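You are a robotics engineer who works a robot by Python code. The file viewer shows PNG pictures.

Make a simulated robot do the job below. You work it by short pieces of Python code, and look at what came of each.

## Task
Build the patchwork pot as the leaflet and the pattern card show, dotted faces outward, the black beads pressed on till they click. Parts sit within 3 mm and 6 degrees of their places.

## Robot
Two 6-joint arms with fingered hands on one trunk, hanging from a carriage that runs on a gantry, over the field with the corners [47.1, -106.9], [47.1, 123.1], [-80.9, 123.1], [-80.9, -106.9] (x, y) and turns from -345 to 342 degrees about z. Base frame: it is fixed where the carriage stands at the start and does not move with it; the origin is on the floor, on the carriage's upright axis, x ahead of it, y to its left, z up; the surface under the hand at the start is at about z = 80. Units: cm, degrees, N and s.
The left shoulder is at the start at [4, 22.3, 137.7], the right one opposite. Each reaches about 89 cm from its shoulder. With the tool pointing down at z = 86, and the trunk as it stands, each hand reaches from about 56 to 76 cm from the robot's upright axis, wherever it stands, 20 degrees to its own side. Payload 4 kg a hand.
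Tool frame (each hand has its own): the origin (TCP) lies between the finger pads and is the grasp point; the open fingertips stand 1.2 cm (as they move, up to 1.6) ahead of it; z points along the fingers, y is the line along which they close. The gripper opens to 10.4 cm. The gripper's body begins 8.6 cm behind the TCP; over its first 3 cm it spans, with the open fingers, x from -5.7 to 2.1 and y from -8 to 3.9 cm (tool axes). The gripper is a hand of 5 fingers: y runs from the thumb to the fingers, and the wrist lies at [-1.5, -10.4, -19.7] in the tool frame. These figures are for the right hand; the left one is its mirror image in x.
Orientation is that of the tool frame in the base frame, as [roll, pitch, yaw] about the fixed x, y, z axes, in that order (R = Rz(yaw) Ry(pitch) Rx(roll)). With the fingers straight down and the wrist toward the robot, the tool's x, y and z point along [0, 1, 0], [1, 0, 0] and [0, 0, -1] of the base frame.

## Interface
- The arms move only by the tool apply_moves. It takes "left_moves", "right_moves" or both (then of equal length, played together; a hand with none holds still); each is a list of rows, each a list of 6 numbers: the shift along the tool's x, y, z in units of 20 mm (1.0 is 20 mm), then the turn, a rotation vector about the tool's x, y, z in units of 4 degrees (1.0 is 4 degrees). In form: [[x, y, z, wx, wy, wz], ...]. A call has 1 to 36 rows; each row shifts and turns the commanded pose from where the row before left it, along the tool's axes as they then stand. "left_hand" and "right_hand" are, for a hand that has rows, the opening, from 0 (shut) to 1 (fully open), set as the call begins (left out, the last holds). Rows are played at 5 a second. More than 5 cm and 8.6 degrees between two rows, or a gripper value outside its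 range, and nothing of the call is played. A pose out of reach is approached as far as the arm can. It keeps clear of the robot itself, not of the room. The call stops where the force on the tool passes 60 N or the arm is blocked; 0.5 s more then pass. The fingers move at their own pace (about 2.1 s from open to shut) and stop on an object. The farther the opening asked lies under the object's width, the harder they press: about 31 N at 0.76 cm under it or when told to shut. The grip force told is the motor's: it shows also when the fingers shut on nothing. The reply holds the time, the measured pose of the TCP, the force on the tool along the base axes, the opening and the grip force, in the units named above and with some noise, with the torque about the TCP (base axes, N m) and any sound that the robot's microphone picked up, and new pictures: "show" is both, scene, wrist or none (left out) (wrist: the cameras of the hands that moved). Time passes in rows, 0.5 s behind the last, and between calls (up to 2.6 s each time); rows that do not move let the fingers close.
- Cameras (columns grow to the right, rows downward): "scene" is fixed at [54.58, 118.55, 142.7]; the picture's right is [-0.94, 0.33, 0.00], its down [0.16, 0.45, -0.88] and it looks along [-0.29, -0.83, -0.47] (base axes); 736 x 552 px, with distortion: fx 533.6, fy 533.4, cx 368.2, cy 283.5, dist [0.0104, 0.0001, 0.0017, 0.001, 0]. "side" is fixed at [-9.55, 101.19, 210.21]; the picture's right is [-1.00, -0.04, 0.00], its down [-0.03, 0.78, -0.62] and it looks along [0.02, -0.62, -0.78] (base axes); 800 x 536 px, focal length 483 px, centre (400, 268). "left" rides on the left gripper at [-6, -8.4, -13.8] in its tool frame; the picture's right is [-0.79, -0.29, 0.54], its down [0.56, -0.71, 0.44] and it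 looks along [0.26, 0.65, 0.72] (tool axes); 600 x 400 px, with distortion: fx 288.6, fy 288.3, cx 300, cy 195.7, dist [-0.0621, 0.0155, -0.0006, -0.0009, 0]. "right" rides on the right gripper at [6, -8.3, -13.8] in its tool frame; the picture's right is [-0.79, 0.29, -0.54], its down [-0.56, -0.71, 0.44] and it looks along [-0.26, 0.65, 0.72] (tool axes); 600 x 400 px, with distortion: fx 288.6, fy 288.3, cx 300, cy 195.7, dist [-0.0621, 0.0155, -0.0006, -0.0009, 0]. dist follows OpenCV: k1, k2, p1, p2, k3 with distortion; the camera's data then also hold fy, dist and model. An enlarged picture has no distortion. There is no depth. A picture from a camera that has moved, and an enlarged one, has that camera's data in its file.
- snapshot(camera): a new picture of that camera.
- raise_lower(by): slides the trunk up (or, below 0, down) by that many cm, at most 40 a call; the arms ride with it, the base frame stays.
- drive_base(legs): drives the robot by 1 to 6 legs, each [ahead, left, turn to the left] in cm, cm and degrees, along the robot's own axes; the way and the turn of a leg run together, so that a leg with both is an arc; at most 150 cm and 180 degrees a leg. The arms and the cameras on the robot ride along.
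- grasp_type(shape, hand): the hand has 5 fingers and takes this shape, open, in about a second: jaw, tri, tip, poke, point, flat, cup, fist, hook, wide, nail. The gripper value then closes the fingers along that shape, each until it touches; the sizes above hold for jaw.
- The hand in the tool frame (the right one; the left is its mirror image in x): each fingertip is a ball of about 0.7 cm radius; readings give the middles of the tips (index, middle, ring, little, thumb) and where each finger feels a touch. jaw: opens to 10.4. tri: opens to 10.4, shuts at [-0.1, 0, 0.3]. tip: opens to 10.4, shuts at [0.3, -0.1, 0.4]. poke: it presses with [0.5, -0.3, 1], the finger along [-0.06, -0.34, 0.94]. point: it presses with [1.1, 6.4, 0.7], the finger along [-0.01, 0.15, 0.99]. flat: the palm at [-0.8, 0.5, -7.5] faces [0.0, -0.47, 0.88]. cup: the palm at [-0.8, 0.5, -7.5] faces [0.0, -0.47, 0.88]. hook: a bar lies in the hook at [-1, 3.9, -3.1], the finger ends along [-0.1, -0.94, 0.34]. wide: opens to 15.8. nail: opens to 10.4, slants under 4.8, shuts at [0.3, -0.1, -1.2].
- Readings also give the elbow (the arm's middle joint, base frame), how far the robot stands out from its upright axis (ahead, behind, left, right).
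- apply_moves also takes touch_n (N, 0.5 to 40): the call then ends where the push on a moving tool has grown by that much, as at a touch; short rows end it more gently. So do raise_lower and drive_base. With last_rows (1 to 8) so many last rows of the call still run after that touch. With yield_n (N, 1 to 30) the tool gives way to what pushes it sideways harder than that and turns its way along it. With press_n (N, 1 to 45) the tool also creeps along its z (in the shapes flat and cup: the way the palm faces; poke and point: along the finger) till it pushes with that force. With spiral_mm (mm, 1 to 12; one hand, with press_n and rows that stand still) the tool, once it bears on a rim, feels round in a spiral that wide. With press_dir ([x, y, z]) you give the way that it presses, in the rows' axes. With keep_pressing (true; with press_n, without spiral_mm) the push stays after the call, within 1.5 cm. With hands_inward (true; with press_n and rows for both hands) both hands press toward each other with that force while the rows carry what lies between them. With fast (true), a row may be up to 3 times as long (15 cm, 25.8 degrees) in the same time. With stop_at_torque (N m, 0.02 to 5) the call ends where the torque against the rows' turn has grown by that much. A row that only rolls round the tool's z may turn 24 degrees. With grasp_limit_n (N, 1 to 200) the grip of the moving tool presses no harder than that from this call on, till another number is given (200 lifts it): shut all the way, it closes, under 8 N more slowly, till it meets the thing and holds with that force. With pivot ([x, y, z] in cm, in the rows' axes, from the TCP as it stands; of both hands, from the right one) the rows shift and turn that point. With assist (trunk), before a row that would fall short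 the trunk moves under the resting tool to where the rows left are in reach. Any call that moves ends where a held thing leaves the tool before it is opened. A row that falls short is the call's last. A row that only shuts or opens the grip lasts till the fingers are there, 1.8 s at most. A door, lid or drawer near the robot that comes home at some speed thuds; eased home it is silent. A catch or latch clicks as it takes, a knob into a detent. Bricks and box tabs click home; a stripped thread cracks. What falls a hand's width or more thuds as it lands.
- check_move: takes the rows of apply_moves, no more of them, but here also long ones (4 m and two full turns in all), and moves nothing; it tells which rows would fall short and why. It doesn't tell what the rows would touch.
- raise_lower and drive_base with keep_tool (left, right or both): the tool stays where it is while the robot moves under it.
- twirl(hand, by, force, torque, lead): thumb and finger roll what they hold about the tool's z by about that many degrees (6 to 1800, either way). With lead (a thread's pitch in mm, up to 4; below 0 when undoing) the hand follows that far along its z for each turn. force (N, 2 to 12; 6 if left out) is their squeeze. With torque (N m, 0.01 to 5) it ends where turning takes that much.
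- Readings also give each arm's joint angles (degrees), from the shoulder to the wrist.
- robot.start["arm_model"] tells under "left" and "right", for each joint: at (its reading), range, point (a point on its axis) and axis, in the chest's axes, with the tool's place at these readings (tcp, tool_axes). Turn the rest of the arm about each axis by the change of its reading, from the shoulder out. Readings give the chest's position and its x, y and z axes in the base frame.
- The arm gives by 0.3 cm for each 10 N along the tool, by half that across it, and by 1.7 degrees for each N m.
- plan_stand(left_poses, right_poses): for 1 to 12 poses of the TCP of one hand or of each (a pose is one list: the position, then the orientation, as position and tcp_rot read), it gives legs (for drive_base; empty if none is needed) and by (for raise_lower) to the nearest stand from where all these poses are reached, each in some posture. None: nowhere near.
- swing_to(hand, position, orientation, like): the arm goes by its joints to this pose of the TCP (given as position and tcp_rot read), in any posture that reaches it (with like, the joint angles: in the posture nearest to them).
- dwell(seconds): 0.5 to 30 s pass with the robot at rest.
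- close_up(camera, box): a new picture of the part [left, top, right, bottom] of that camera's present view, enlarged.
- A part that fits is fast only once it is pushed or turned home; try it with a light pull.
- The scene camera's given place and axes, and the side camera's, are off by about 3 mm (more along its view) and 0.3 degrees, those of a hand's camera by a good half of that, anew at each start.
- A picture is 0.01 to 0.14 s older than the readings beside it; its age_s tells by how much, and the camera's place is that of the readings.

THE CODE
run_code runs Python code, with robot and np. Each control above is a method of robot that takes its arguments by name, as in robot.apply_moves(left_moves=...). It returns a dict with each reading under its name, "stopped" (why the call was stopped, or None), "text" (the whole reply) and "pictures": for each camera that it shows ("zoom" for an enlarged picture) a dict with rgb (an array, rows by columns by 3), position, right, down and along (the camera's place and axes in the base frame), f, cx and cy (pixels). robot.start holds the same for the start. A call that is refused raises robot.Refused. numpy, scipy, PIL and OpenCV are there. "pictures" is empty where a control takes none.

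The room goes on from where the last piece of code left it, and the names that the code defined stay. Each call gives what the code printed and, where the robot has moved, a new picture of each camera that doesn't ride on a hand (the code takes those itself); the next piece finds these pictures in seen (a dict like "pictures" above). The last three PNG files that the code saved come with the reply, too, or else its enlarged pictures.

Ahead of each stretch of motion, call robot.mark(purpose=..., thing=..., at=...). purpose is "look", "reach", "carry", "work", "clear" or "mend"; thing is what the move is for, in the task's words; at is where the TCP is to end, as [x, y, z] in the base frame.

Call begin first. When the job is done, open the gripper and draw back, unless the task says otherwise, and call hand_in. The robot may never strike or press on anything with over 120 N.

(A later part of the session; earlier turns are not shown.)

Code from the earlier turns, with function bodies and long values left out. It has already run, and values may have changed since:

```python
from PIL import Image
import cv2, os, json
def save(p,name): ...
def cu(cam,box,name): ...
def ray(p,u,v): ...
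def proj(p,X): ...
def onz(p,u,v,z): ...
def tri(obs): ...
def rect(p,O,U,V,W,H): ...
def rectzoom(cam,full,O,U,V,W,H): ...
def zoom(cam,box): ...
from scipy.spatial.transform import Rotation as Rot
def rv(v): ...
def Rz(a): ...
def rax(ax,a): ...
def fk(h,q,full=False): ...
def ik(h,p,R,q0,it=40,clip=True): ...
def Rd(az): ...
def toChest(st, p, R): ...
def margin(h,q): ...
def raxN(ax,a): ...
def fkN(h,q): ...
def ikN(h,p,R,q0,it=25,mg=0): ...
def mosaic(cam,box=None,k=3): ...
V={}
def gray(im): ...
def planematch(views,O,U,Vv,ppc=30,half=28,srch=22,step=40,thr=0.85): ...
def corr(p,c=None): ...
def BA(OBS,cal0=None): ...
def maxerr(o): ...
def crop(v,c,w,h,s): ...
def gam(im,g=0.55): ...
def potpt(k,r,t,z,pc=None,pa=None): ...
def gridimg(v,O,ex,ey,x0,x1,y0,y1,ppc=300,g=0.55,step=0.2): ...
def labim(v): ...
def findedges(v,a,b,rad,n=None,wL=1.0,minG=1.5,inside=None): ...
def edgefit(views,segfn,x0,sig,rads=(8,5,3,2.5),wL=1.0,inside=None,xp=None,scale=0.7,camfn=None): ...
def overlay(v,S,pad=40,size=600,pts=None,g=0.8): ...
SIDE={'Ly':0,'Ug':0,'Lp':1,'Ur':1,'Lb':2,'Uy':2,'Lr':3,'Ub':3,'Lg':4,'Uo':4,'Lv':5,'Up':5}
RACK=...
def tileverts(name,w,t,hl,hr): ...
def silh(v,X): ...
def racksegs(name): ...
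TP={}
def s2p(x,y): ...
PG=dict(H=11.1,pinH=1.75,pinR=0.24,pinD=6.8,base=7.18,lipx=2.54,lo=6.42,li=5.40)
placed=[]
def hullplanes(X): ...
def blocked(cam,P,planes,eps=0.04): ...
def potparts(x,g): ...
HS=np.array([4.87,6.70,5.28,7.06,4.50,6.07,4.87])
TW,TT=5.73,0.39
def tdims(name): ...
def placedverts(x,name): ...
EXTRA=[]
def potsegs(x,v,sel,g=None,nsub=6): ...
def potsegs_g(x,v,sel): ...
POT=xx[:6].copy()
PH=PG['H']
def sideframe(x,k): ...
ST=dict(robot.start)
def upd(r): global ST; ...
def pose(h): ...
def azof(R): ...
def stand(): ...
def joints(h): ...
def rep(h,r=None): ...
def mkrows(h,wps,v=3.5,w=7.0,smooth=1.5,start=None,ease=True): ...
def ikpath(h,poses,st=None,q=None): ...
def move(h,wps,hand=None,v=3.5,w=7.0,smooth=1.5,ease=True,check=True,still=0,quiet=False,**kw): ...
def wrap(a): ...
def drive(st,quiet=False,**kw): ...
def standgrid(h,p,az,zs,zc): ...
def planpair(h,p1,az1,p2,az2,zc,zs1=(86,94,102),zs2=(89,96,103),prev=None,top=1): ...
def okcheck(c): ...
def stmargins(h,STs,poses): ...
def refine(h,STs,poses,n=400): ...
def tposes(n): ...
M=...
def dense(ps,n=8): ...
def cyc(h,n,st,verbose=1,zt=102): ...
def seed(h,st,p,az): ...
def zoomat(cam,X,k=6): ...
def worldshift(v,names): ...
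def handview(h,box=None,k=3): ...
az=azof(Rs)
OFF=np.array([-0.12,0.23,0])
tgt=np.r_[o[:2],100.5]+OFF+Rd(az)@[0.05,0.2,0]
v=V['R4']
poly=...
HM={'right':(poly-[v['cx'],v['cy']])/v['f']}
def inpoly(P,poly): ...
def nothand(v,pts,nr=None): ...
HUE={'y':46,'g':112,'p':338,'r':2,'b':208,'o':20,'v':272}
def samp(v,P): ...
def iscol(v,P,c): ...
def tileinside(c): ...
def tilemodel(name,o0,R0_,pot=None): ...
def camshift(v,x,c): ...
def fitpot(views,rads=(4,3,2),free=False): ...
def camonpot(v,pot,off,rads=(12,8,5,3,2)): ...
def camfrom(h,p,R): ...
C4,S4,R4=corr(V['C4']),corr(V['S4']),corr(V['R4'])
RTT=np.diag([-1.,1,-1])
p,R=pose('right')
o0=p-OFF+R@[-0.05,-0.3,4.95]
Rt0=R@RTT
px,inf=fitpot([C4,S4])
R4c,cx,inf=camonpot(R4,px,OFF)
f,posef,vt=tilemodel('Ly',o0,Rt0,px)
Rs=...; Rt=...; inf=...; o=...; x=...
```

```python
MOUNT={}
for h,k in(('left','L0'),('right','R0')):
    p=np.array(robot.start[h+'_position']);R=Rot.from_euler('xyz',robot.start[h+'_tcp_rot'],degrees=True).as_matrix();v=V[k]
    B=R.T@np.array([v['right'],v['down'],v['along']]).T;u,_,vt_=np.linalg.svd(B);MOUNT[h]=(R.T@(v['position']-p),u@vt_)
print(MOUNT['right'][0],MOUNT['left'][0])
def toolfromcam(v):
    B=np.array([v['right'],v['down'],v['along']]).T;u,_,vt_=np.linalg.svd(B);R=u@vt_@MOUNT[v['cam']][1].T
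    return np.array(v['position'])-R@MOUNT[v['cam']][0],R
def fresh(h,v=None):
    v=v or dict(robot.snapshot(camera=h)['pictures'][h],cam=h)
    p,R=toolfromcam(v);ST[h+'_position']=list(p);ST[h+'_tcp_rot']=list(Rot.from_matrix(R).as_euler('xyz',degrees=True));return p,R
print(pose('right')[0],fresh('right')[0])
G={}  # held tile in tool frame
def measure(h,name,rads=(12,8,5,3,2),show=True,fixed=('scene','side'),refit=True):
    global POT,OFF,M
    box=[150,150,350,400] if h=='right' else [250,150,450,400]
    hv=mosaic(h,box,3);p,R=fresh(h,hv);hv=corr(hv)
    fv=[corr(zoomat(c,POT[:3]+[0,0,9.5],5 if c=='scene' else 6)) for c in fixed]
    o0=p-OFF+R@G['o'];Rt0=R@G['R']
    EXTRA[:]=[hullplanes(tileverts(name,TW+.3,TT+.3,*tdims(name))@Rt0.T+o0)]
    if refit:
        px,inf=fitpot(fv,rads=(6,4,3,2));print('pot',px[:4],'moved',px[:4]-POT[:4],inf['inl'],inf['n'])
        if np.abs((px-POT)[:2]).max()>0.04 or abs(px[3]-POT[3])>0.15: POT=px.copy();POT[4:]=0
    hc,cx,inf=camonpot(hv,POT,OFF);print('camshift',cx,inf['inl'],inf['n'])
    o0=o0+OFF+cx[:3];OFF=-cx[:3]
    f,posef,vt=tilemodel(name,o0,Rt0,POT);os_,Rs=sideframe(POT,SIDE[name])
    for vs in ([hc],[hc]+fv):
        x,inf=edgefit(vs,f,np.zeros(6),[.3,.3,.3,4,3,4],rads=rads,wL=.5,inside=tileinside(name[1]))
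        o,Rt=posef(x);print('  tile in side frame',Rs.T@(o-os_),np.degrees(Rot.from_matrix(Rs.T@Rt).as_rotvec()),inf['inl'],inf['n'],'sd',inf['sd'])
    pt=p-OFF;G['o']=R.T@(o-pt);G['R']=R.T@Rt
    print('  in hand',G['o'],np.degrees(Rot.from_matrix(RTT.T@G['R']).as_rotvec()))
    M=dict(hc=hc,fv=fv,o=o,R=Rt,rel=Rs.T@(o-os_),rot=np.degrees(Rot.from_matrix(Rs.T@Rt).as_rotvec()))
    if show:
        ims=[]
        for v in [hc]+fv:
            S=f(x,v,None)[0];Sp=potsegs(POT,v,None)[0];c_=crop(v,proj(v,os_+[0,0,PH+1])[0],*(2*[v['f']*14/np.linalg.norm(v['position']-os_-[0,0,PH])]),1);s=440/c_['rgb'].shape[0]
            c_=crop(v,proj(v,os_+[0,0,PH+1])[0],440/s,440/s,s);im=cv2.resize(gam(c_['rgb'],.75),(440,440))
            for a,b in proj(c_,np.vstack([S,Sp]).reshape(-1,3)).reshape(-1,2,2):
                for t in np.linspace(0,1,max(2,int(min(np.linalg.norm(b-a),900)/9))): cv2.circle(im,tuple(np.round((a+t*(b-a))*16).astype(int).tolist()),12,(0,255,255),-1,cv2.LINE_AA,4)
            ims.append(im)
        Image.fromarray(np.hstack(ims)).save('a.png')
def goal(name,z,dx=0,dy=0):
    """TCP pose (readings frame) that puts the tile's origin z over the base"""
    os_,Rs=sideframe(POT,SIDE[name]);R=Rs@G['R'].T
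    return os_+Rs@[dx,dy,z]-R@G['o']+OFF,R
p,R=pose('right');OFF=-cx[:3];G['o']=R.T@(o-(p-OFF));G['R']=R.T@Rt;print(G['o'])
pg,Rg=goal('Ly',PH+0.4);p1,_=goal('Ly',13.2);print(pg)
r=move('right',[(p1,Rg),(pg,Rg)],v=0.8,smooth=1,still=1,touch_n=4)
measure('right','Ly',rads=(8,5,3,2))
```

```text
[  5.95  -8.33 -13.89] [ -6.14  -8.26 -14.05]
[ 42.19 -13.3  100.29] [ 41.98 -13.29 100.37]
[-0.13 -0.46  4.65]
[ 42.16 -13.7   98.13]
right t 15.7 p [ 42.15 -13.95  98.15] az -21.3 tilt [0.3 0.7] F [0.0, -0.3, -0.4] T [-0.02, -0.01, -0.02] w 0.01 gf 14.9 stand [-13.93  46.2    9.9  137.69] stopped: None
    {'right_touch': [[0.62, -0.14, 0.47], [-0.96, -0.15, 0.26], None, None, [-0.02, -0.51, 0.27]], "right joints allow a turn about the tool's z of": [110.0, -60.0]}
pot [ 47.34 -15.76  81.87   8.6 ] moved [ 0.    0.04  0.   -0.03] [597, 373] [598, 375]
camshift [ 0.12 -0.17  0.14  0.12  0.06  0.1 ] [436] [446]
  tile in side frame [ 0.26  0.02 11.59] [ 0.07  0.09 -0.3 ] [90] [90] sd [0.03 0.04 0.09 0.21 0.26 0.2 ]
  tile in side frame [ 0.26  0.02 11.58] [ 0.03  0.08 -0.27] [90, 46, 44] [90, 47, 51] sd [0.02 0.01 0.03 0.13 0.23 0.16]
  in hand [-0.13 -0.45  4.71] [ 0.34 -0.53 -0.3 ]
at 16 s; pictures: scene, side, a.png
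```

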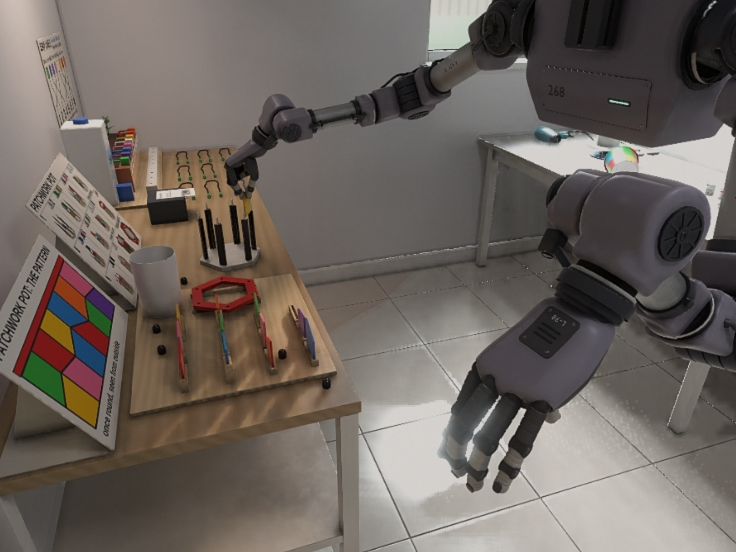

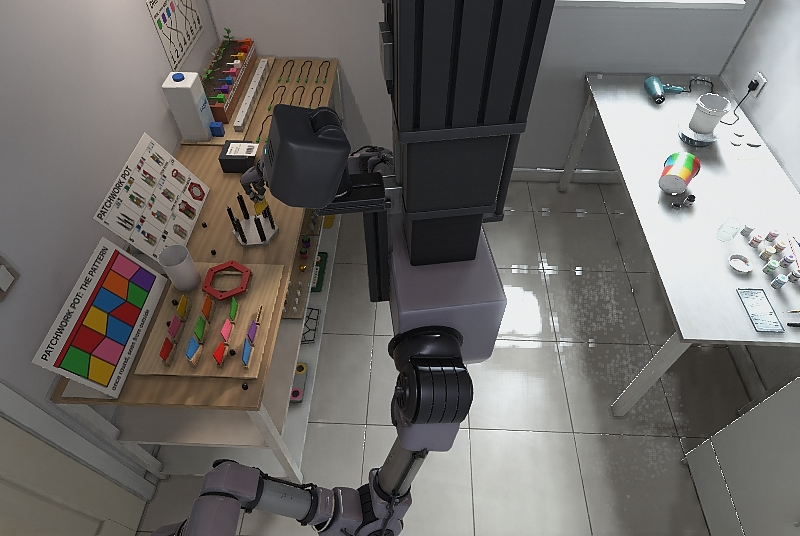

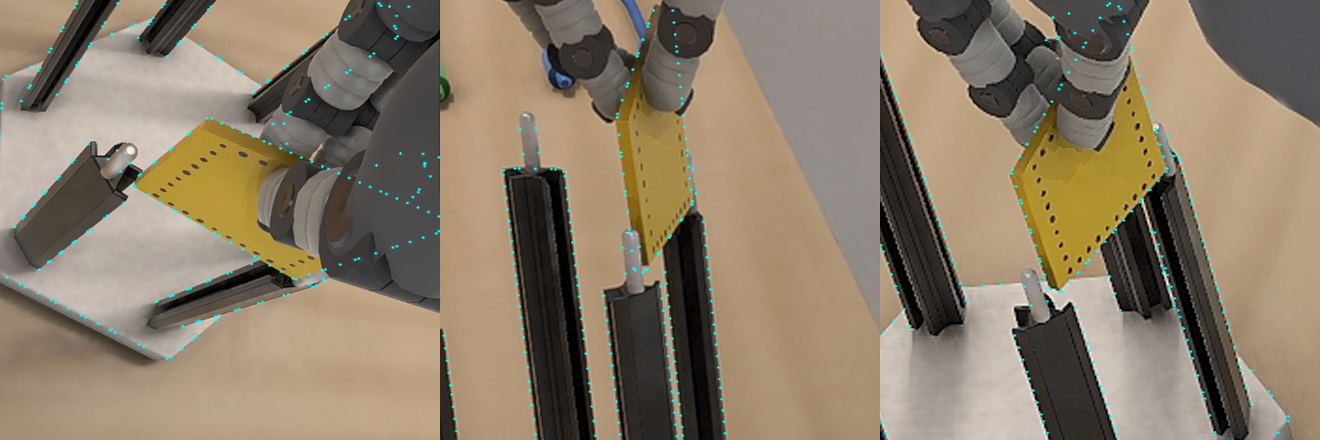

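```python
pg,Rg=goal('Ly',PH+0.15);print(pose('right')[0],pg)
r=move('right',[(pg,Rg)],v=0.3,smooth=0.7,still=1,touch_n=3)
measure('right','Ly',rads=(6,4,3,2));print(pose('right')[0])
```

```text
[ 42.15 -13.84  98.  ] [ 42.22 -13.58  97.76]
right t 16.9 p [ 42.26 -13.66  97.93] az -20.8 tilt [0.2 0.6] F [-0.2, -0.2, 0.3] T [0.0, 0.02, -0.01] w 0.01 gf 14.8 stand [-13.92  46.19   9.9  137.69] stopped: None
    {'right_touch': [[0.54, -0.02, 0.44], [-1.1, -0.08, 0.35], None, None, [0.01, -0.44, 0.3]], "right joints allow a turn about the tool's z of": [110.0, -60.0]}
pot [ 47.34 -15.76  81.87   8.6 ] moved [ 0.    0.03  0.   -0.03] [599, 369] [600, 372]
camshift [ 0.04 -0.2  -0.06  0.1   0.11 -0.04] [436] [443]
  tile in side frame [-0.05 -0.04 11.45] [-0.03 -0.48 -0.33] [87] [87] sd [0.03 0.04 0.11 0.23 0.3  0.21]
  tile in side frame [-0.02  0.   11.35] [-0.23 -0.64 -0.4 ] [87, 43, 45] [88, 43, 51] sd [0.02 0.01 0.03 0.14 0.28 0.18]
  in hand [-0.15 -0.46  4.71] [ 0.04 -1.29 -1.  ]
[ 42.33 -13.51  97.99]
at 17 s; pictures: scene, side, a.png
```

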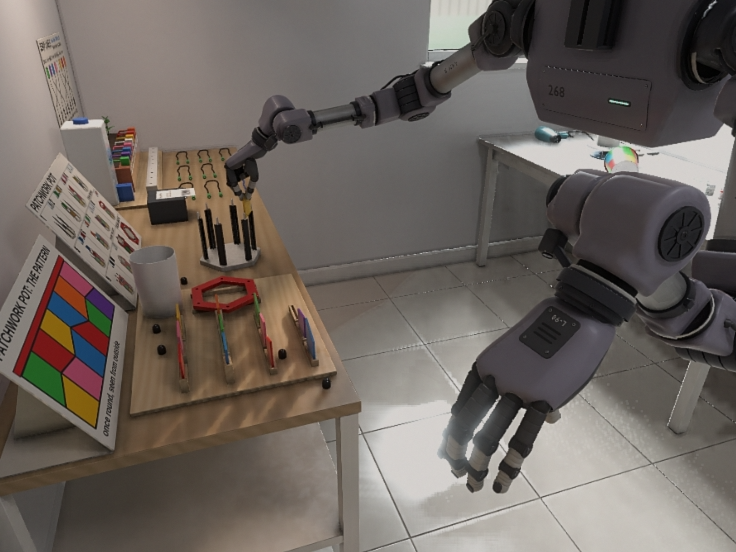

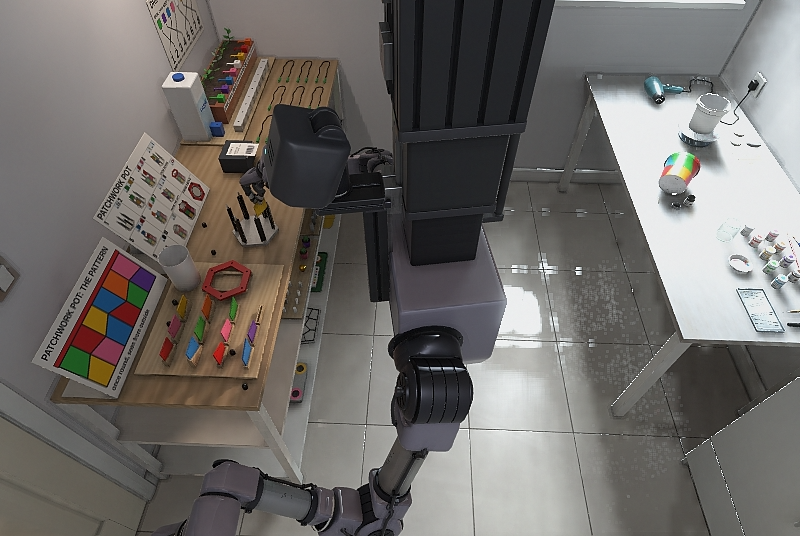

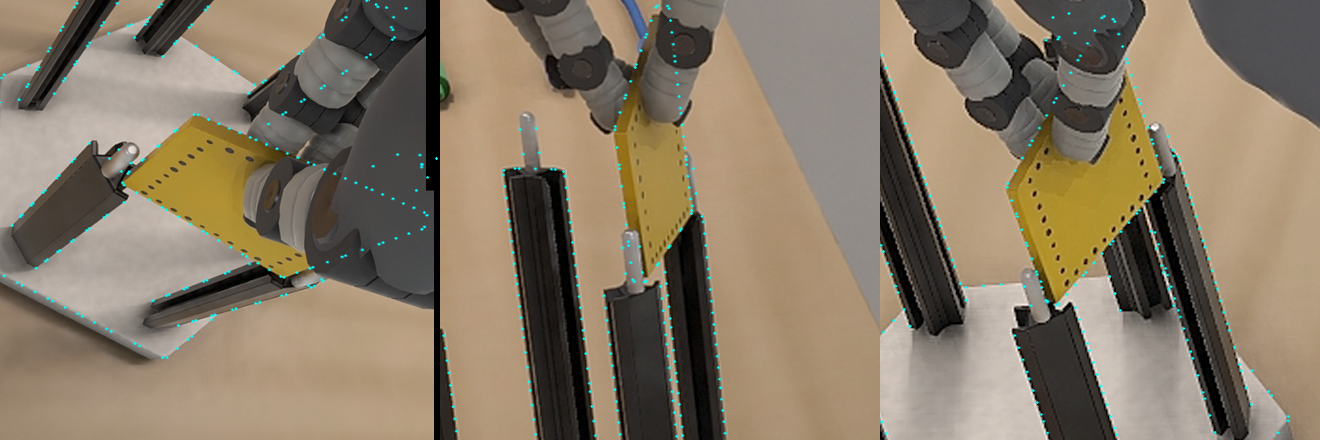

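```python
p,R=pose('right')
robot.mark(purpose='carry',thing='lower yellow tile',at=[float(p[0]),float(p[1]),92.1])
r=move('right',[(p+[0,0,-1.0],R,0.25),(p+[0,0,-5.8],R,0.5)],smooth=1,touch_n=3)
measure('right','Ly',rads=(6,4,3,2))
z=corr(zoomat('scene',[43,-14,95],6));save(z,'b.png')
```

```text
right t 18.2 p [ 42.45 -13.7   97.44] az -20.8 tilt [0.3 0.7] F [0.4, -0.2, 0.9] T [0.03, 0.02, 0.0] w 0.01 gf 14.9 stand [-13.92  46.2    9.9  137.69] stopped: stopped in row 4 (right hand): the force on the tool changed by as much as was asked; the commanded pose now lies on the row's line, as far along as the tool got
    {'right_touch': [[0.61, -0.01, 0.36], [-0.98, -0.02, 0.3], None, None, [0.0, -0.4, 0.23]], "right joints allow a turn about the tool's z of": [110.0, -60.0], 'stopped in row 4 (right hand)': "the force on the tool changed by as much as was asked; the commanded pose now lies on the row's line, as far along as the tool got"}
pot [ 47.35 -15.76  81.87   8.59] moved [ 0.    0.04  0.   -0.03] [597, 368] [598, 373]
camshift [-0.01 -0.2   0.15  0.03  0.15  0.01] [432] [439]
  tile in side frame [-0.19  0.02 11.02] [-0.68  1.58  0.02] [56] [56] sd [0.04 0.11 0.27 0.59 0.48 0.56]
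  tile in side frame [-0.18  0.03 11.  ] [-0.68  1.55  0.02] [56, 33, 28] [56, 34, 33] sd [0.03 0.02 0.04 0.17 0.38 0.32]
  in hand [ 0.02 -0.48  4.74] [-0.39  0.82 -0.59]
at 18 s; pictures: scene, side, a.png, b.png
```

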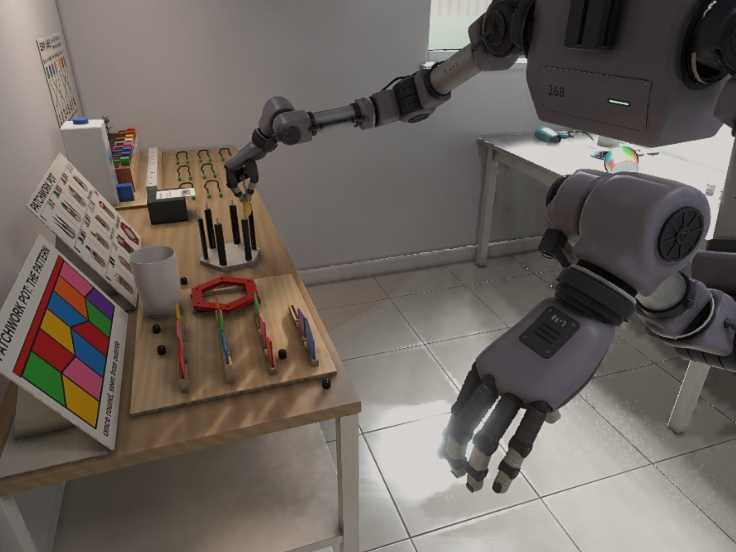

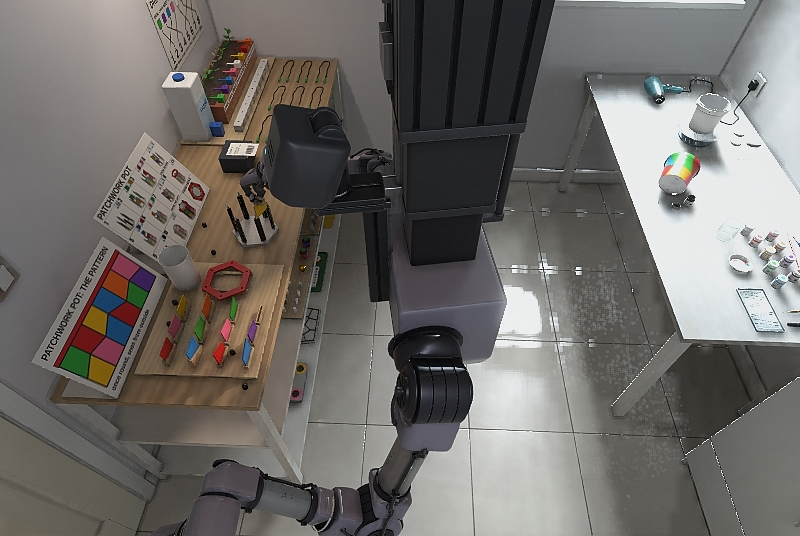

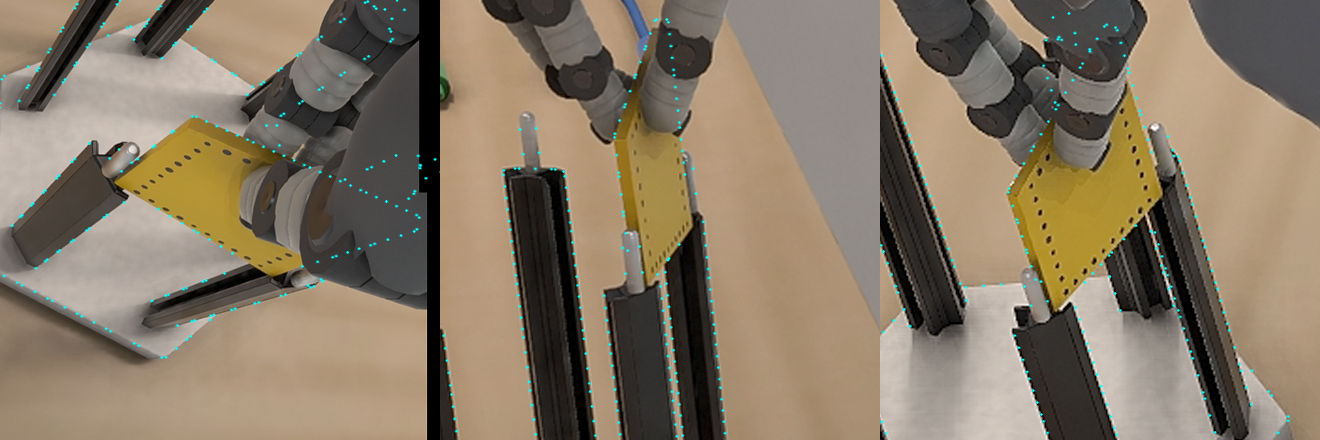

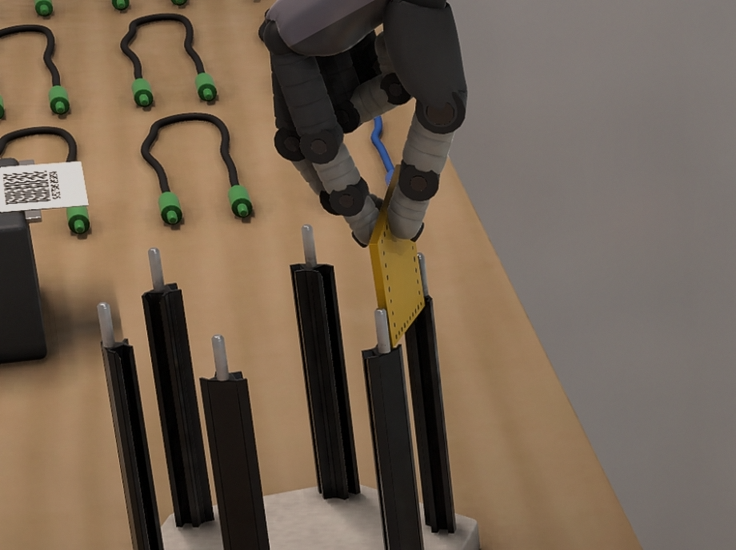

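```python
p,R=pose('right');os_,Rs=sideframe(POT,0)
robot.mark(purpose='carry',thing='lower yellow tile',at=[float(p[0]),float(p[1]),92.1])
p1=p+Rs@[0.24,-0.03,0.0]
p2,Rg=goal('Ly',10.3,dx=0.05);p3,_=goal('Ly',9.0,dx=0.02)
r=move('right',[(p1,R,0.1),(p2,Rg,0.2),(p3,Rg,0.4)],smooth=0.8,touch_n=4)
measure('right','Ly',rads=(6,4,3,2))
```

```text
right t 20.7 p [ 42.26 -13.69  95.44] az -20.8 tilt [-0.2 -1.1] F [0.6, -0.4, 0.0] T [-0.04, -0.01, -0.01] w 0.03 gf 15.1 stand [-13.91  46.21   9.9  137.69] stopped: None
    {'right_touch': [[0.58, 0.04, 0.38], [-0.98, -0.07, 0.37], None, None, [0.04, -0.42, 0.18]], "right joints allow a turn about the tool's z of": [100.0, -60.0]}
pot [ 47.34 -15.76  81.87   8.6 ] moved [-0.    0.03  0.   -0.03] [584, 362] [586, 370]
camshift [ 0.03 -0.25  0.31  0.03  0.15  0.1 ] [448] [449]
  tile in side frame [0.06 0.07 9.02] [ 0.25 -0.14 -0.08] [46] [46] sd [0.11 0.11 0.27 0.59 1.28 0.74]
  tile in side frame [0.07 0.08 9.02] [ 0.27 -0.27 -0.14] [46, 19, 24] [46, 19, 24] sd [0.08 0.03 0.06 0.22 1.06 0.6 ]
  in hand [ 0.   -0.44  4.73] [-0.04  0.64 -0.61]
at 21 s; pictures: scene, side, a.png
```

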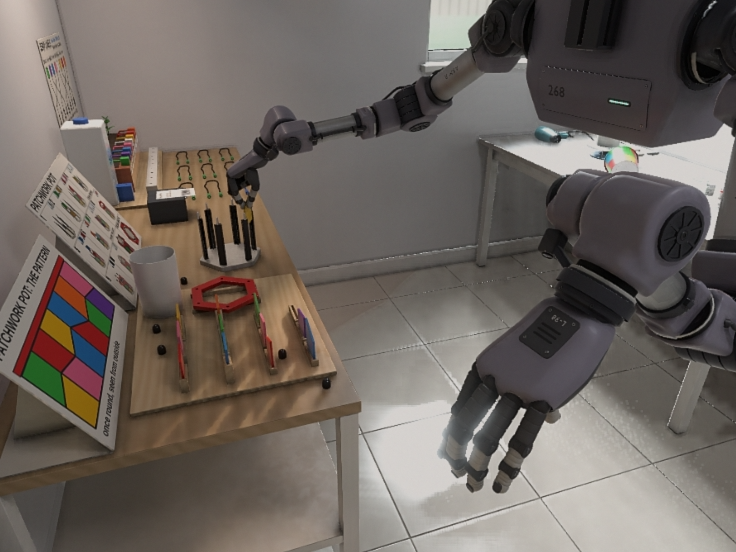

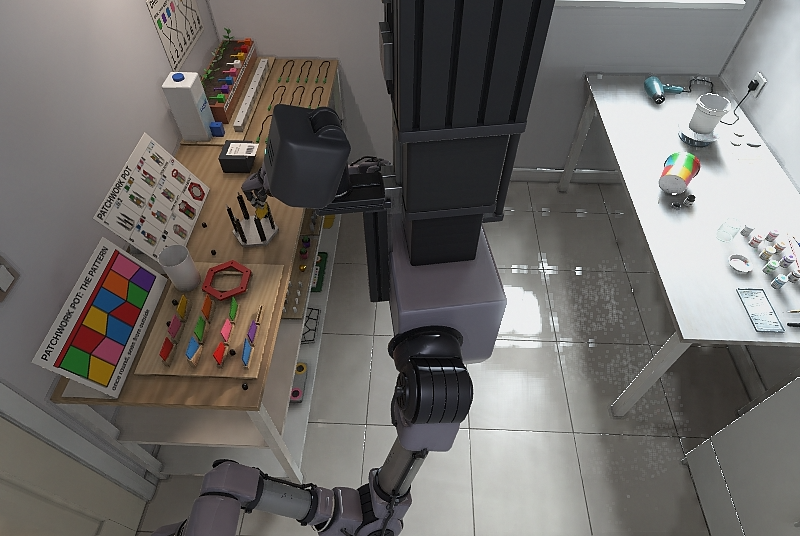

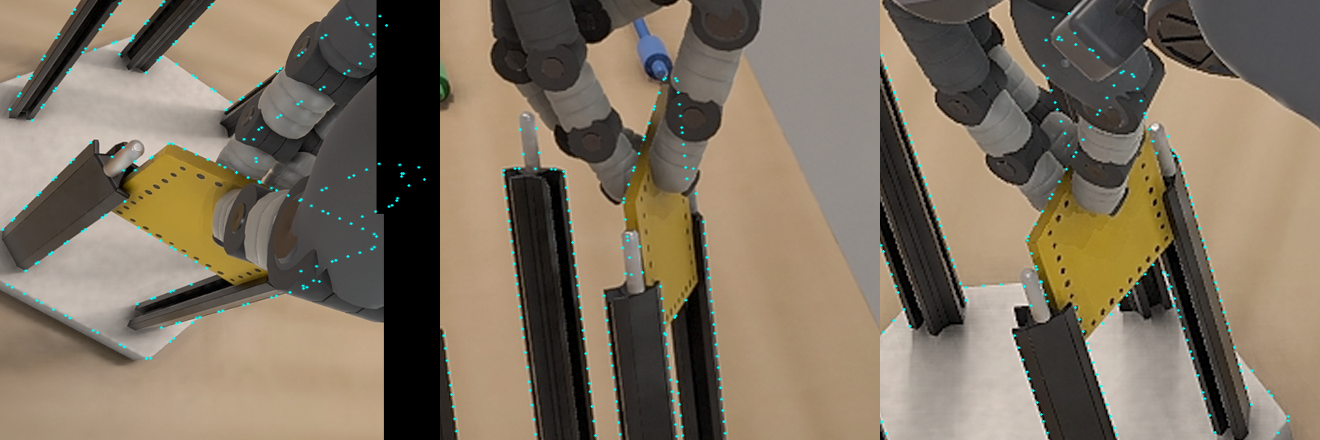

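```python
p,R=pose('right')
p3,Rg=goal('Ly',5.7,dx=0.03)
r=move('right',[(p3,R,0.6)],smooth=1,touch_n=4)
a=corr(zoomat('scene',[43,-14,94],6));b=corr(zoomat('side',[43,-14,94],6))
Image.fromarray(np.hstack([gam(a['rgb'],.7)[:536],gam(b['rgb'],.7)[:536]])).save('a.png');print(ST['right_fingertips'])
```

```text
right t 22.8 p [ 42.28 -13.69  92.22] az -20.9 tilt [-0.4 -1.1] F [-1.0, 2.1, 0.8] T [-0.02, -0.01, -0.04] w 0.01 gf 14.9 stand [-13.92  46.21   9.9  137.69] stopped: None
    {'right_touch': [[0.54, -0.13, 0.39], [-1.04, -0.1, 0.38], None, None, [0.05, -0.56, 0.31]], "right joints allow a turn about the tool's z of": [100.0, -50.0]}
[[0.61, 0.3, 0.4], [-1.0, 0.38, 0.39], [-2.7, -0.46, -6.58], [-4.25, -0.73, -7.17], [0.01, -1.01, 0.3]]
at 23 s; pictures: scene, side, a.png
```

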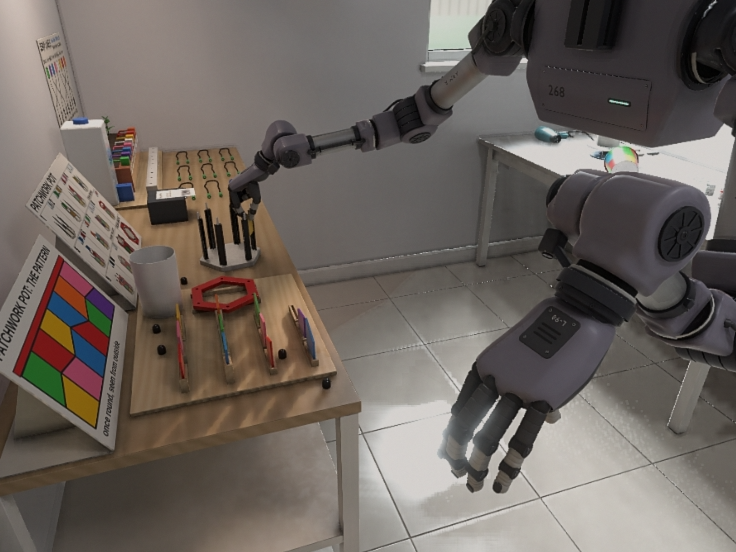

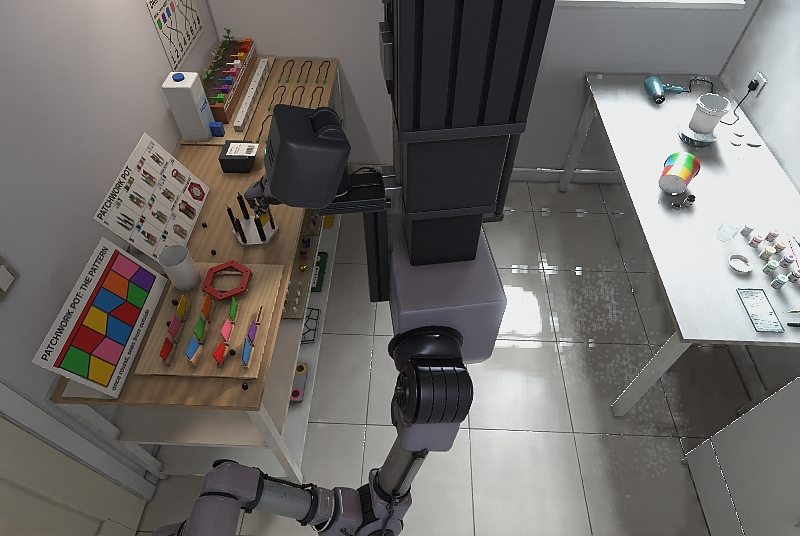

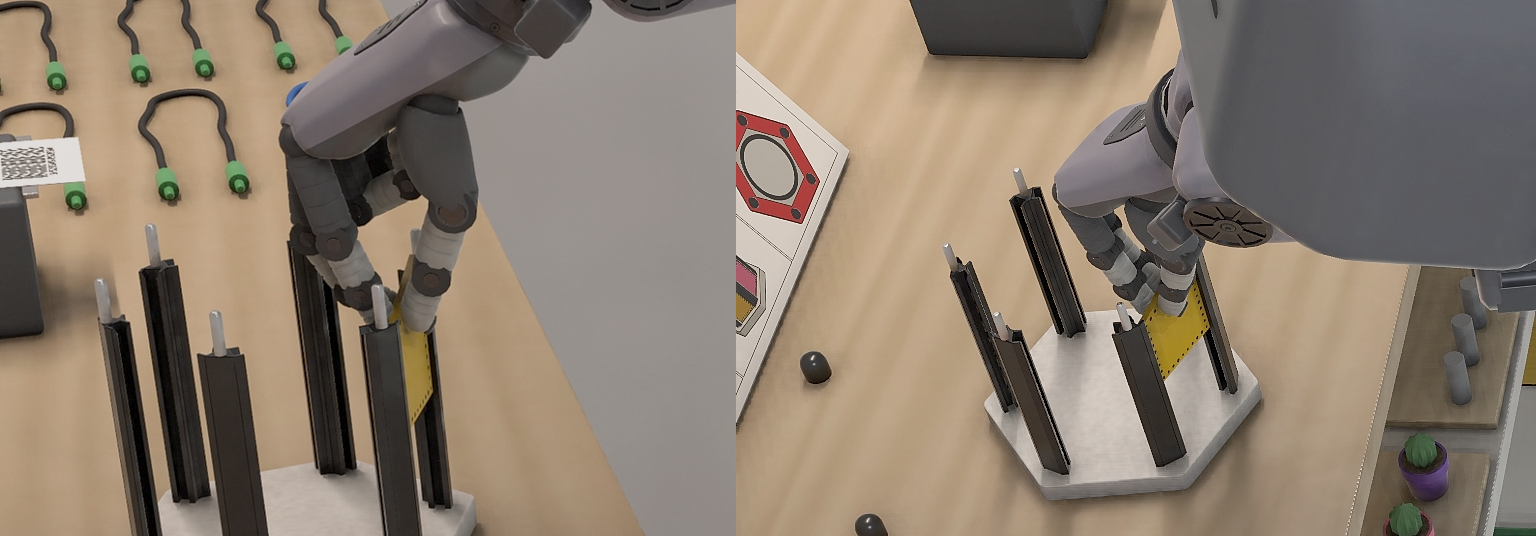

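```python
OFFR=np.array([-0.12,0.23,0.])
remaining=[n for n in RACK if n!='Ly']
def graspz(n):
    return TP[n][2]-0.8 if n[0]=='U' else TP[n][2]+np.mean(tdims(n))-0.9
def grasppos(h,n,off):
    s=1 if h=='right' else -1
    return np.array([TP[n][0]+0.35,TP[n][1]+0.1*s,graspz(n)])+off
def release(h,op=0.28):
    p,R=pose(h)
    robot.mark(purpose='clear',thing='tile',at=[float(p[0]),float(p[1]),98.])
    rows,_=mkrows(h,[(np.r_[p[:2],98],R)],v=1.8,smooth=1)
    r=upd(robot.apply_moves(**{h+'_moves':[[0.]*6]*2+rows,h+'_hand':op}));rep(h,r)
NAMES={'y':'yellow','g':'green','p':'pink','r':'red','b':'blue','o':'orange','v':'purple'}
def label(n): return ('lower ' if n[0]=='L' else 'upper ')+NAMES[n[1]]+' tile'
def racklook(h,n,show=True):
    global OFFR
    hv=mosaic(h,[100,100,420,400] if h=='right' else [180,100,500,400],2.2);p,R=fresh(h,hv);v=corr(hv)
    names=[m for m in remaining if np.linalg.norm(TP[m][:2]-TP[n][:2])<18]
    def f(x,vv,sel):
        out=[];sels=[]
        for i,m in enumerate(names):
            S,s=racksegs(m)(TP[m],vv,None if sel is None else sel[i]);out.append(S);sels.append(s)
        c=TP[n][:3]+[0,0,4 if n[0]=='L' else 0]
        return (np.vstack(out)-c)@rv(np.radians(x[3:])).T+c+x[:3],sels
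    x,inf=edgefit([v],f,np.r_[OFFR,0,0,0],[.3,.3,.15,.15,.15,.3],rads=(12,8,5,3,2),wL=.5,inside=nothand)
    print('rack offset',x,inf['inl'],inf['n'],'sd',inf['sd'][:3]);OFFR=x[:3]
    if show:
        c_=crop(v,proj(v,TP[n][:3]+[0,0,3 if n[0]=='L' else -3])[0],500,400,1.1);im=c_['rgb'].copy()
        for a,b in proj(c_,f(x,v,None)[0].reshape(-1,3)).reshape(-1,2,2):
            for t in np.linspace(0,1,max(2,int(min(np.linalg.norm(b-a),900)/9))): cv2.circle(im,tuple(np.round((a+t*(b-a))*16).astype(int).tolist()),12,(0,255,255),-1,cv2.LINE_AA,4)
        return im
def potcheck():
    global POT
    EXTRA[:]=[]
    fv=[corr(zoomat(c,POT[:3]+[0,0,6],5.5 if c=='scene' else 6)) for c in('scene','side')]
    px,inf=fitpot(fv,rads=(8,5,3,2));print('pot',px[:4],'moved',px[:4]-POT[:4],inf['inl'],inf['n']);POT=px.copy();POT[4:]=0
    ims=[]
    for v in fv:
        c_=crop(v,proj(v,POT[:3]+[0,0,6])[0],440,440,1);im=gam(c_['rgb'],.7).copy()
        for n in placed:
            for q in proj(c_,placedverts(POT,n)[:4]): cv2.circle(im,tuple(np.round(q*16).astype(int).tolist()),24,(0,255,255),-1,cv2.LINE_AA,4)
        ims.append(im)
    return ims,fv
release('right');placed.append('Ly')
n='Ug';g=grasppos('right',n,OFFR);p,R=pose('right')
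robot.mark(purpose='reach',thing=label(n),at=g.tolist())
r=move('right',[(p+[1,6,1],Rd(-17)),(g+[0,-4,9],Rd(0)),(g+[0,0,6],Rd(0),2.5),(g+[0,0,3.6],Rd(0),1.5)],v=4,still=1)
ims,fv=potcheck();im=racklook('right',n)
Image.fromarray(np.hstack(ims+[im[:440]])).save('a.png')
```

```text
right t 25.9 p [ 42.18 -13.78  98.07] az -20.9 tilt [-0.4 -1.1] F [0.0, 0.3, -0.1] T [0.01, -0.03, 0.0] w 2.96 gf 0.0 stand [-13.92  46.2    9.9  137.69] stopped: None
    {"right joints allow a turn about the tool's z of": [110.0, -60.0]}
right t 29.4 p [53.3  28.54 90.69] az 0.2 tilt [ 0.2 -0.1] F [-1.1, 0.5, 0.8] T [-0.01, -0.01, -0.01] w 2.96 gf 0.0 stand [-13.93  46.2    9.9  137.69] stopped: None
    {"right joints allow a turn about the tool's z of": [90.0, -80.0]}
pot [ 47.35 -15.77  81.86   8.71] moved [0.   0.03 0.   0.08] [292, 417] [318, 420]
rack offset [-0.    0.26  0.05  0.02 -0.2   0.17] [282] [299] sd [0.   0.01 0.01]
at 29 s; pictures: scene, side, a.png
```

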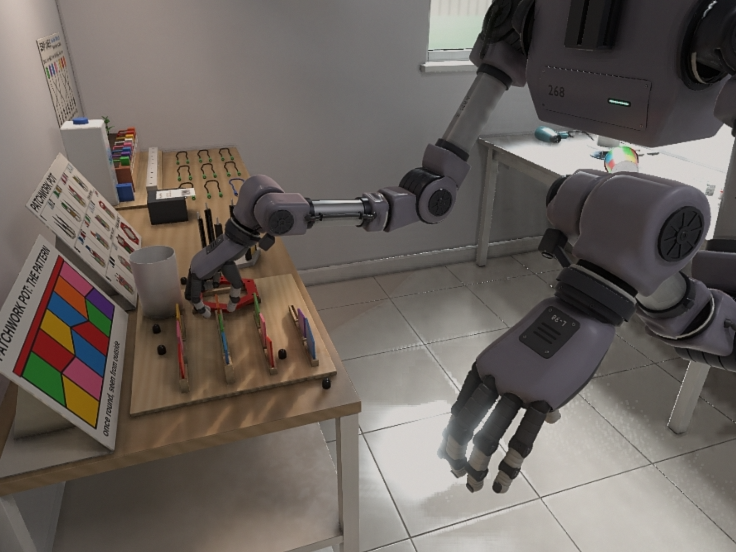

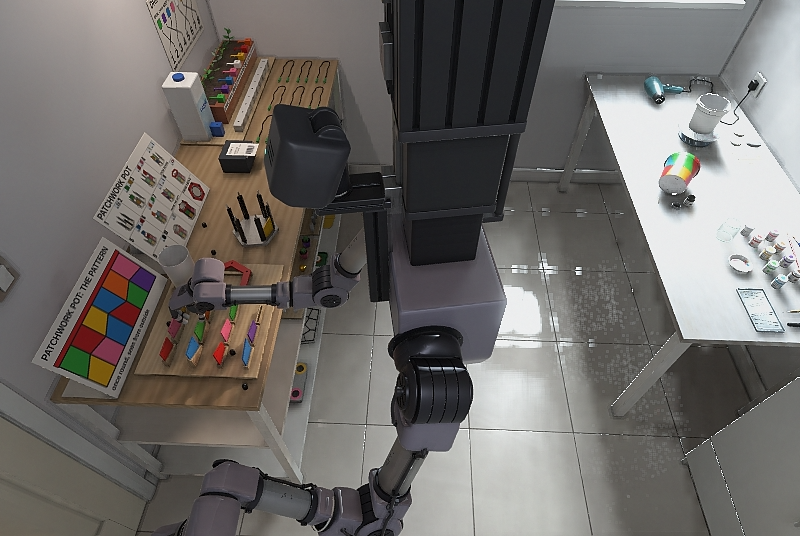

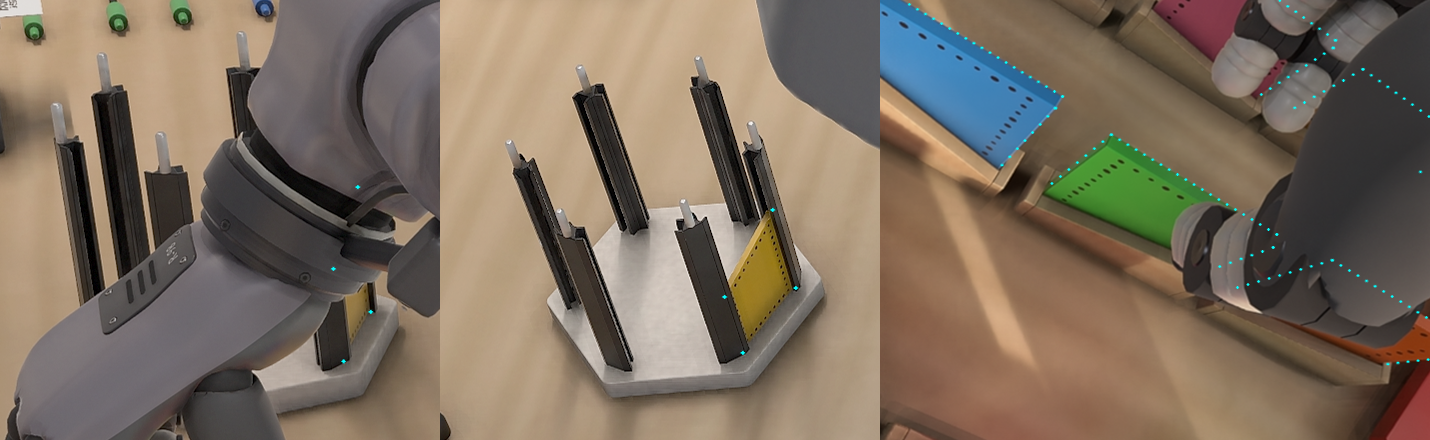

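```python
def pick(h,n):
    g=grasppos(h,n,OFFR)
    robot.mark(purpose='reach',thing=label(n),at=g.tolist())
    move(h,[(g,Rd(0))],v=1.5,quiet=True)
    r=upd(robot.apply_moves(**{h+'_moves':[[0.]*6],h+'_hand':0},grasp_limit_n=15));rep(h,r)
    p,R=pose(h);G['o']=R.T@(TP[n][:3]+OFFR-p);G['o'][1]=-0.45;G['R']=RTT.copy()
    if n[0]=='L':G['o'][2]-=0.1
    print('expected in hand',G['o'],ST[h+'_fingertips'])
    t=r.get(h+'_touch');assert t and t[4] and (t[0] or t[1])
    remaining.remove(n)
def lowz(n): return 0 if n[0]=='L' else -max(tdims(n))
def carry(h,n,via=None,v=4,w=7.5):
    p,R=pose(h);zc=PH+PG['pinH']+0.7-lowz(n)
    pg,Rg=goal(n,zc);pe,_=goal(n,PH if n[0]=='U' else 5.5)
    robot.mark(purpose='carry',thing=label(n),at=pe.tolist())
    az=azof(Rg) if via is None else via;top=pg+[0,0,2.5];a=p+[0,0,4];
    m1=a+(top-a)*0.12;m1[2]=max(a[2]+6,97.5);m2=a+(top-a)*0.55;m2[2]=top[2]
    return move(h,[(a,R,1.5),(m1,Rd(az*0.15)),(m2,Rd(az*0.62)),(top,Rg),(pg,Rg,1.0)],v=v,w=w,still=1)
pick('right','Ug')
carry('right','Ug')
measure('right','Ug')
```

```text
right t 32.3 p [53.44 28.43 87.26] az 0.2 tilt [ 0.2 -0.1] F [-0.4, 0.5, -0.1] T [0.01, -0.03, -0.03] w 0.0 gf 14.9 stand [-13.92  46.2    9.9  137.69] stopped: None
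    {'left_mean force': [0.18, 0.14, 0.04], 'right_mean force': [0.14, 0.13, 0.11], 'right_touch': [[0.64, -0.02, 0.42], [-0.92, -0.04, 0.31], None, None, [-0.03, -0.38, 0.32]], "right joints allow a turn about the tool's z of": [80.0, -70.0]}
expected in hand [-0.03 -0.45 -0.85] [[0.57, 0.55, 0.43], [-1.01, 0.45, 0.28], [-2.61, -0.75, -5.69], [-4.14, -0.99, -6.31], [0.05, -1.04, 0.29]]
right t 36.6 p [ 42.   -13.55 100.37] az -21.6 tilt [-0.1 -0. ] F [-0.6, -0.4, 1.1] T [-0.01, -0.03, 0.0] w 0.0 gf 14.7 stand [-13.92  46.2    9.9  137.69] stopped: None
    {'right_touch': [[0.62, 0.04, 0.37], [-0.94, 0.0, 0.32], None, None, [-0.01, -0.37, 0.24]], "right joints allow a turn about the tool's z of": [110.0, -70.0]}
pot [ 47.34 -15.77  81.87   8.72] moved [-0.   -0.    0.    0.01] [582, 373] [590, 376]
camshift [-0.07 -0.14  0.06  0.    0.    0.02] [428] [434]
  tile in side frame [ 0.12 -0.22 19.49] [-3.07 -0.28 -0.25] [103] [103] sd [0.06 0.15 0.25 0.59 0.26 0.2 ]
  tile in side frame [ 0.18 -0.09 19.28] [-3.62 -0.04 -0.2 ] [103, 56, 60] [103, 56, 60] sd [0.01 0.02 0.03 0.13 0.16 0.15]
  in hand [-0.23 -0.27 -0.73] [-3.58 -0.1  -0.01]
at 37 s; pictures: scene, side, a.png
```

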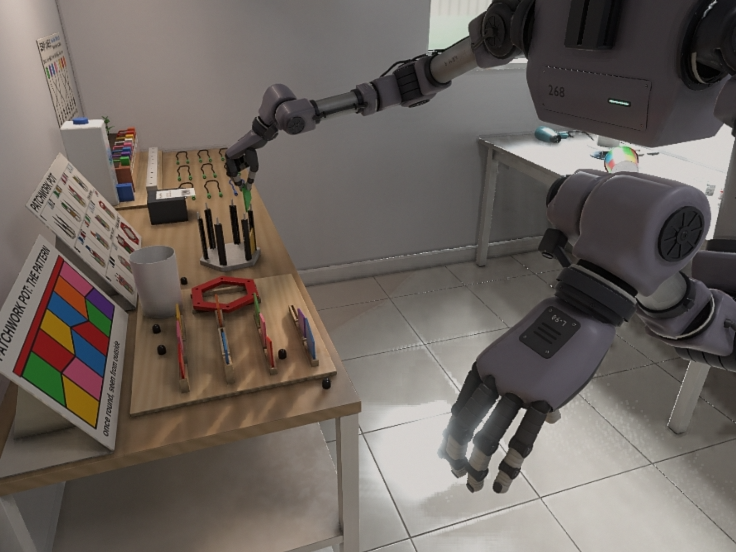

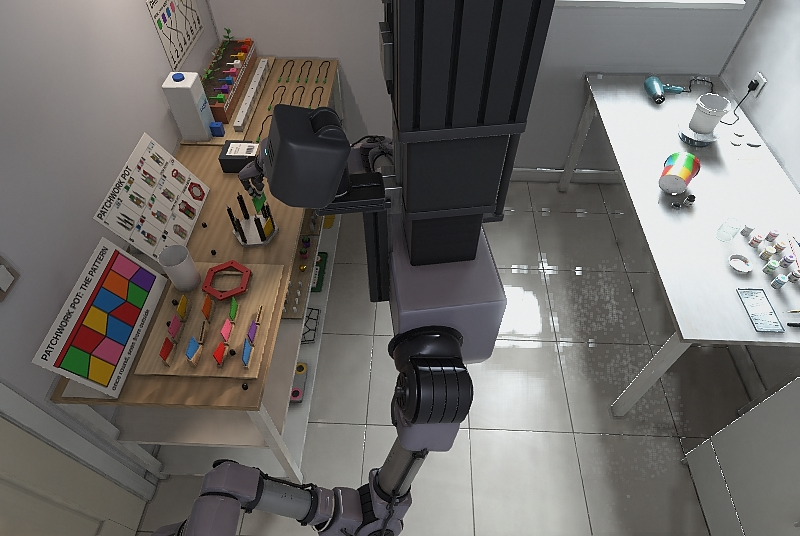

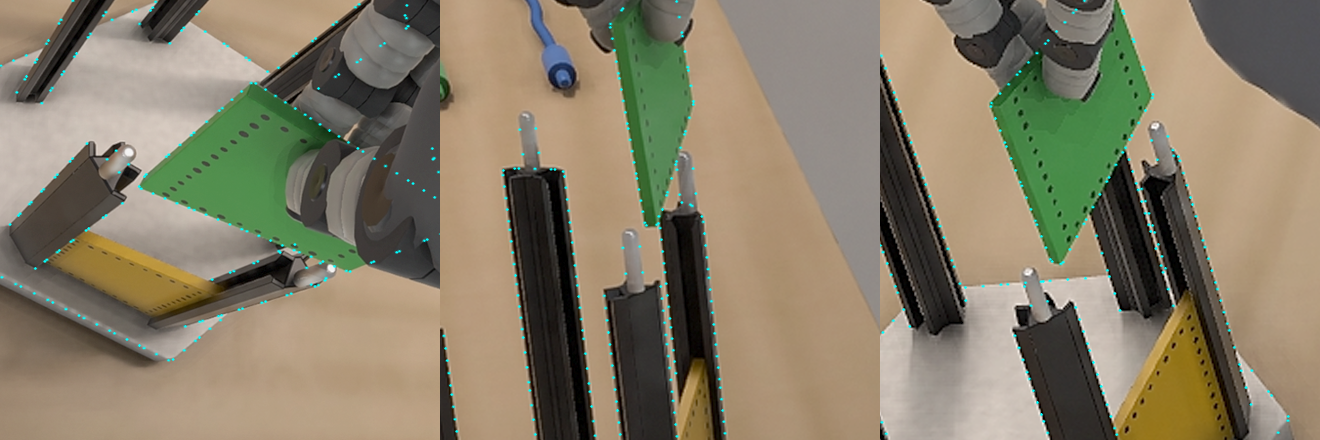

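```python
def fitdims(name):
    o0,R0_=M['o'],M['R']
    def f(x,v,sel):
        R=R0_@rv(np.radians(x[3:6]));X=tileverts(name,*x[6:10])@R.T+o0+R0_@x[:3]
        if sel is None: sel=silh(v,X)
        return np.array([(X[i]+.05*(X[j]-X[i]),X[i]+.95*(X[j]-X[i])) for i,j in sel]),sel
    x,inf=edgefit([M['hc']]+M['fv'],f,np.r_[np.zeros(6),TW,TT,tdims(name)],[.3,.3,.3,3,3,3,.1,.05,.3,.3],rads=(5,3,2),wL=.5,inside=tileinside(name[1]))
    print(x,inf['sd'],inf['inl'],inf['n'],tdims(name),[np.std(r).round(2) for r in inf['r']])
    os_,Rs=sideframe(POT,SIDE[name]);print(Rs.T@(o0+R0_@x[:3]-os_),np.degrees(Rot.from_matrix(Rs.T@R0_@rv(np.radians(x[3:6]))).as_rotvec()))
    return x
x=fitdims('Ug')
```

```text
[-0.04 -0.02  0.06  0.35 -0.19 -0.02  5.68  0.38  6.32  4.51] [0.03 0.03 0.04 0.4  0.22 0.38 0.04 0.03 0.06 0.08] [83, 59, 65] [83, 59, 65] (np.float64(6.2299999999999995), np.float64(4.3999999999999995)) [np.float64(0.2), np.float64(0.16), np.float64(0.34)]
[ 0.14 -0.11 19.34] [-3.27 -0.23 -0.22]
at 37 s; pictures: none, as the robot has not moved
```

```python
TW=5.71
def tdims(name):
    k=SIDE[name];return (HS[k],HS[k+1]) if name[0]=='L' else (11.19-HS[k],11.19-HS[k+1])
def placedverts(x,name):
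    o,R=sideframe(x,SIDE[name]);return (tileverts(name,TW,TT,*tdims(name))+[0,0,0 if name[0]=='L' else 11.19])@R.T+o
measure('right','Ug',rads=(5,3,2),show=False)
p1,Rg=goal('Ug',18.9,dx=0.1);p2,_=goal('Ug',17.85,dx=0.1)
r=move('right',[(p1,Rg),(p2,Rg)],v=0.5,w=2,smooth=1,touch_n=3)
measure('right','Ug',rads=(8,5,3,2))
```

```text
pot [ 47.34 -15.77  81.87   8.72] moved [-0.   -0.    0.    0.01] [573, 369] [580, 371]
camshift [-0.07 -0.14  0.05 -0.01 -0.03  0.02] [427] [430]
  tile in side frame [ 0.17 -0.09 19.25] [-3.18 -0.23 -0.3 ] [103] [103] sd [0.06 0.16 0.24 0.58 0.26 0.2 ]
  tile in side frame [ 0.15 -0.13 19.32] [-3.09 -0.25 -0.17] [103, 56, 61] [103, 56, 61] sd [0.01 0.02 0.02 0.13 0.16 0.15]
  in hand [-0.2  -0.3  -0.79] [-3.05 -0.32  0.02]
right t 38.3 p [ 42.09 -13.49  98.92] az -21.4 tilt [-3.2  0.4] F [-0.4, -0.3, 0.6] T [0.01, -0.02, 0.02] w 0.0 gf 14.8 stand [-13.93  46.2    9.9  137.69] stopped: None
    {'right_touch': [[0.58, -0.01, 0.5], [-1.05, -0.01, 0.39], None, None, [0.01, -0.36, 0.34]], "right joints allow a turn about the tool's z of": [120.0, -70.0]}
pot [ 47.34 -15.77  81.87   8.72] moved [-0.   -0.    0.    0.01] [572, 360] [580, 365]
camshift [ 0.02 -0.24 -0.01 -0.    0.07  0.06] [451] [456]
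  tile in side frame [ 0.09 -0.02 17.9 ] [ 0.14  0.1  -0.35] [103] [103] sd [0.06 0.16 0.24 0.58 0.26 0.2 ]
  tile in side frame [ 0.08 -0.04 17.94] [ 0.17  0.1  -0.23] [103, 46, 55] [103, 47, 55] sd [0.01 0.02 0.03 0.13 0.16 0.15]
  in hand [-0.2  -0.32 -0.83] [-3.06 -0.35  0.04]
at 38 s; pictures: scene, side, a.png
```

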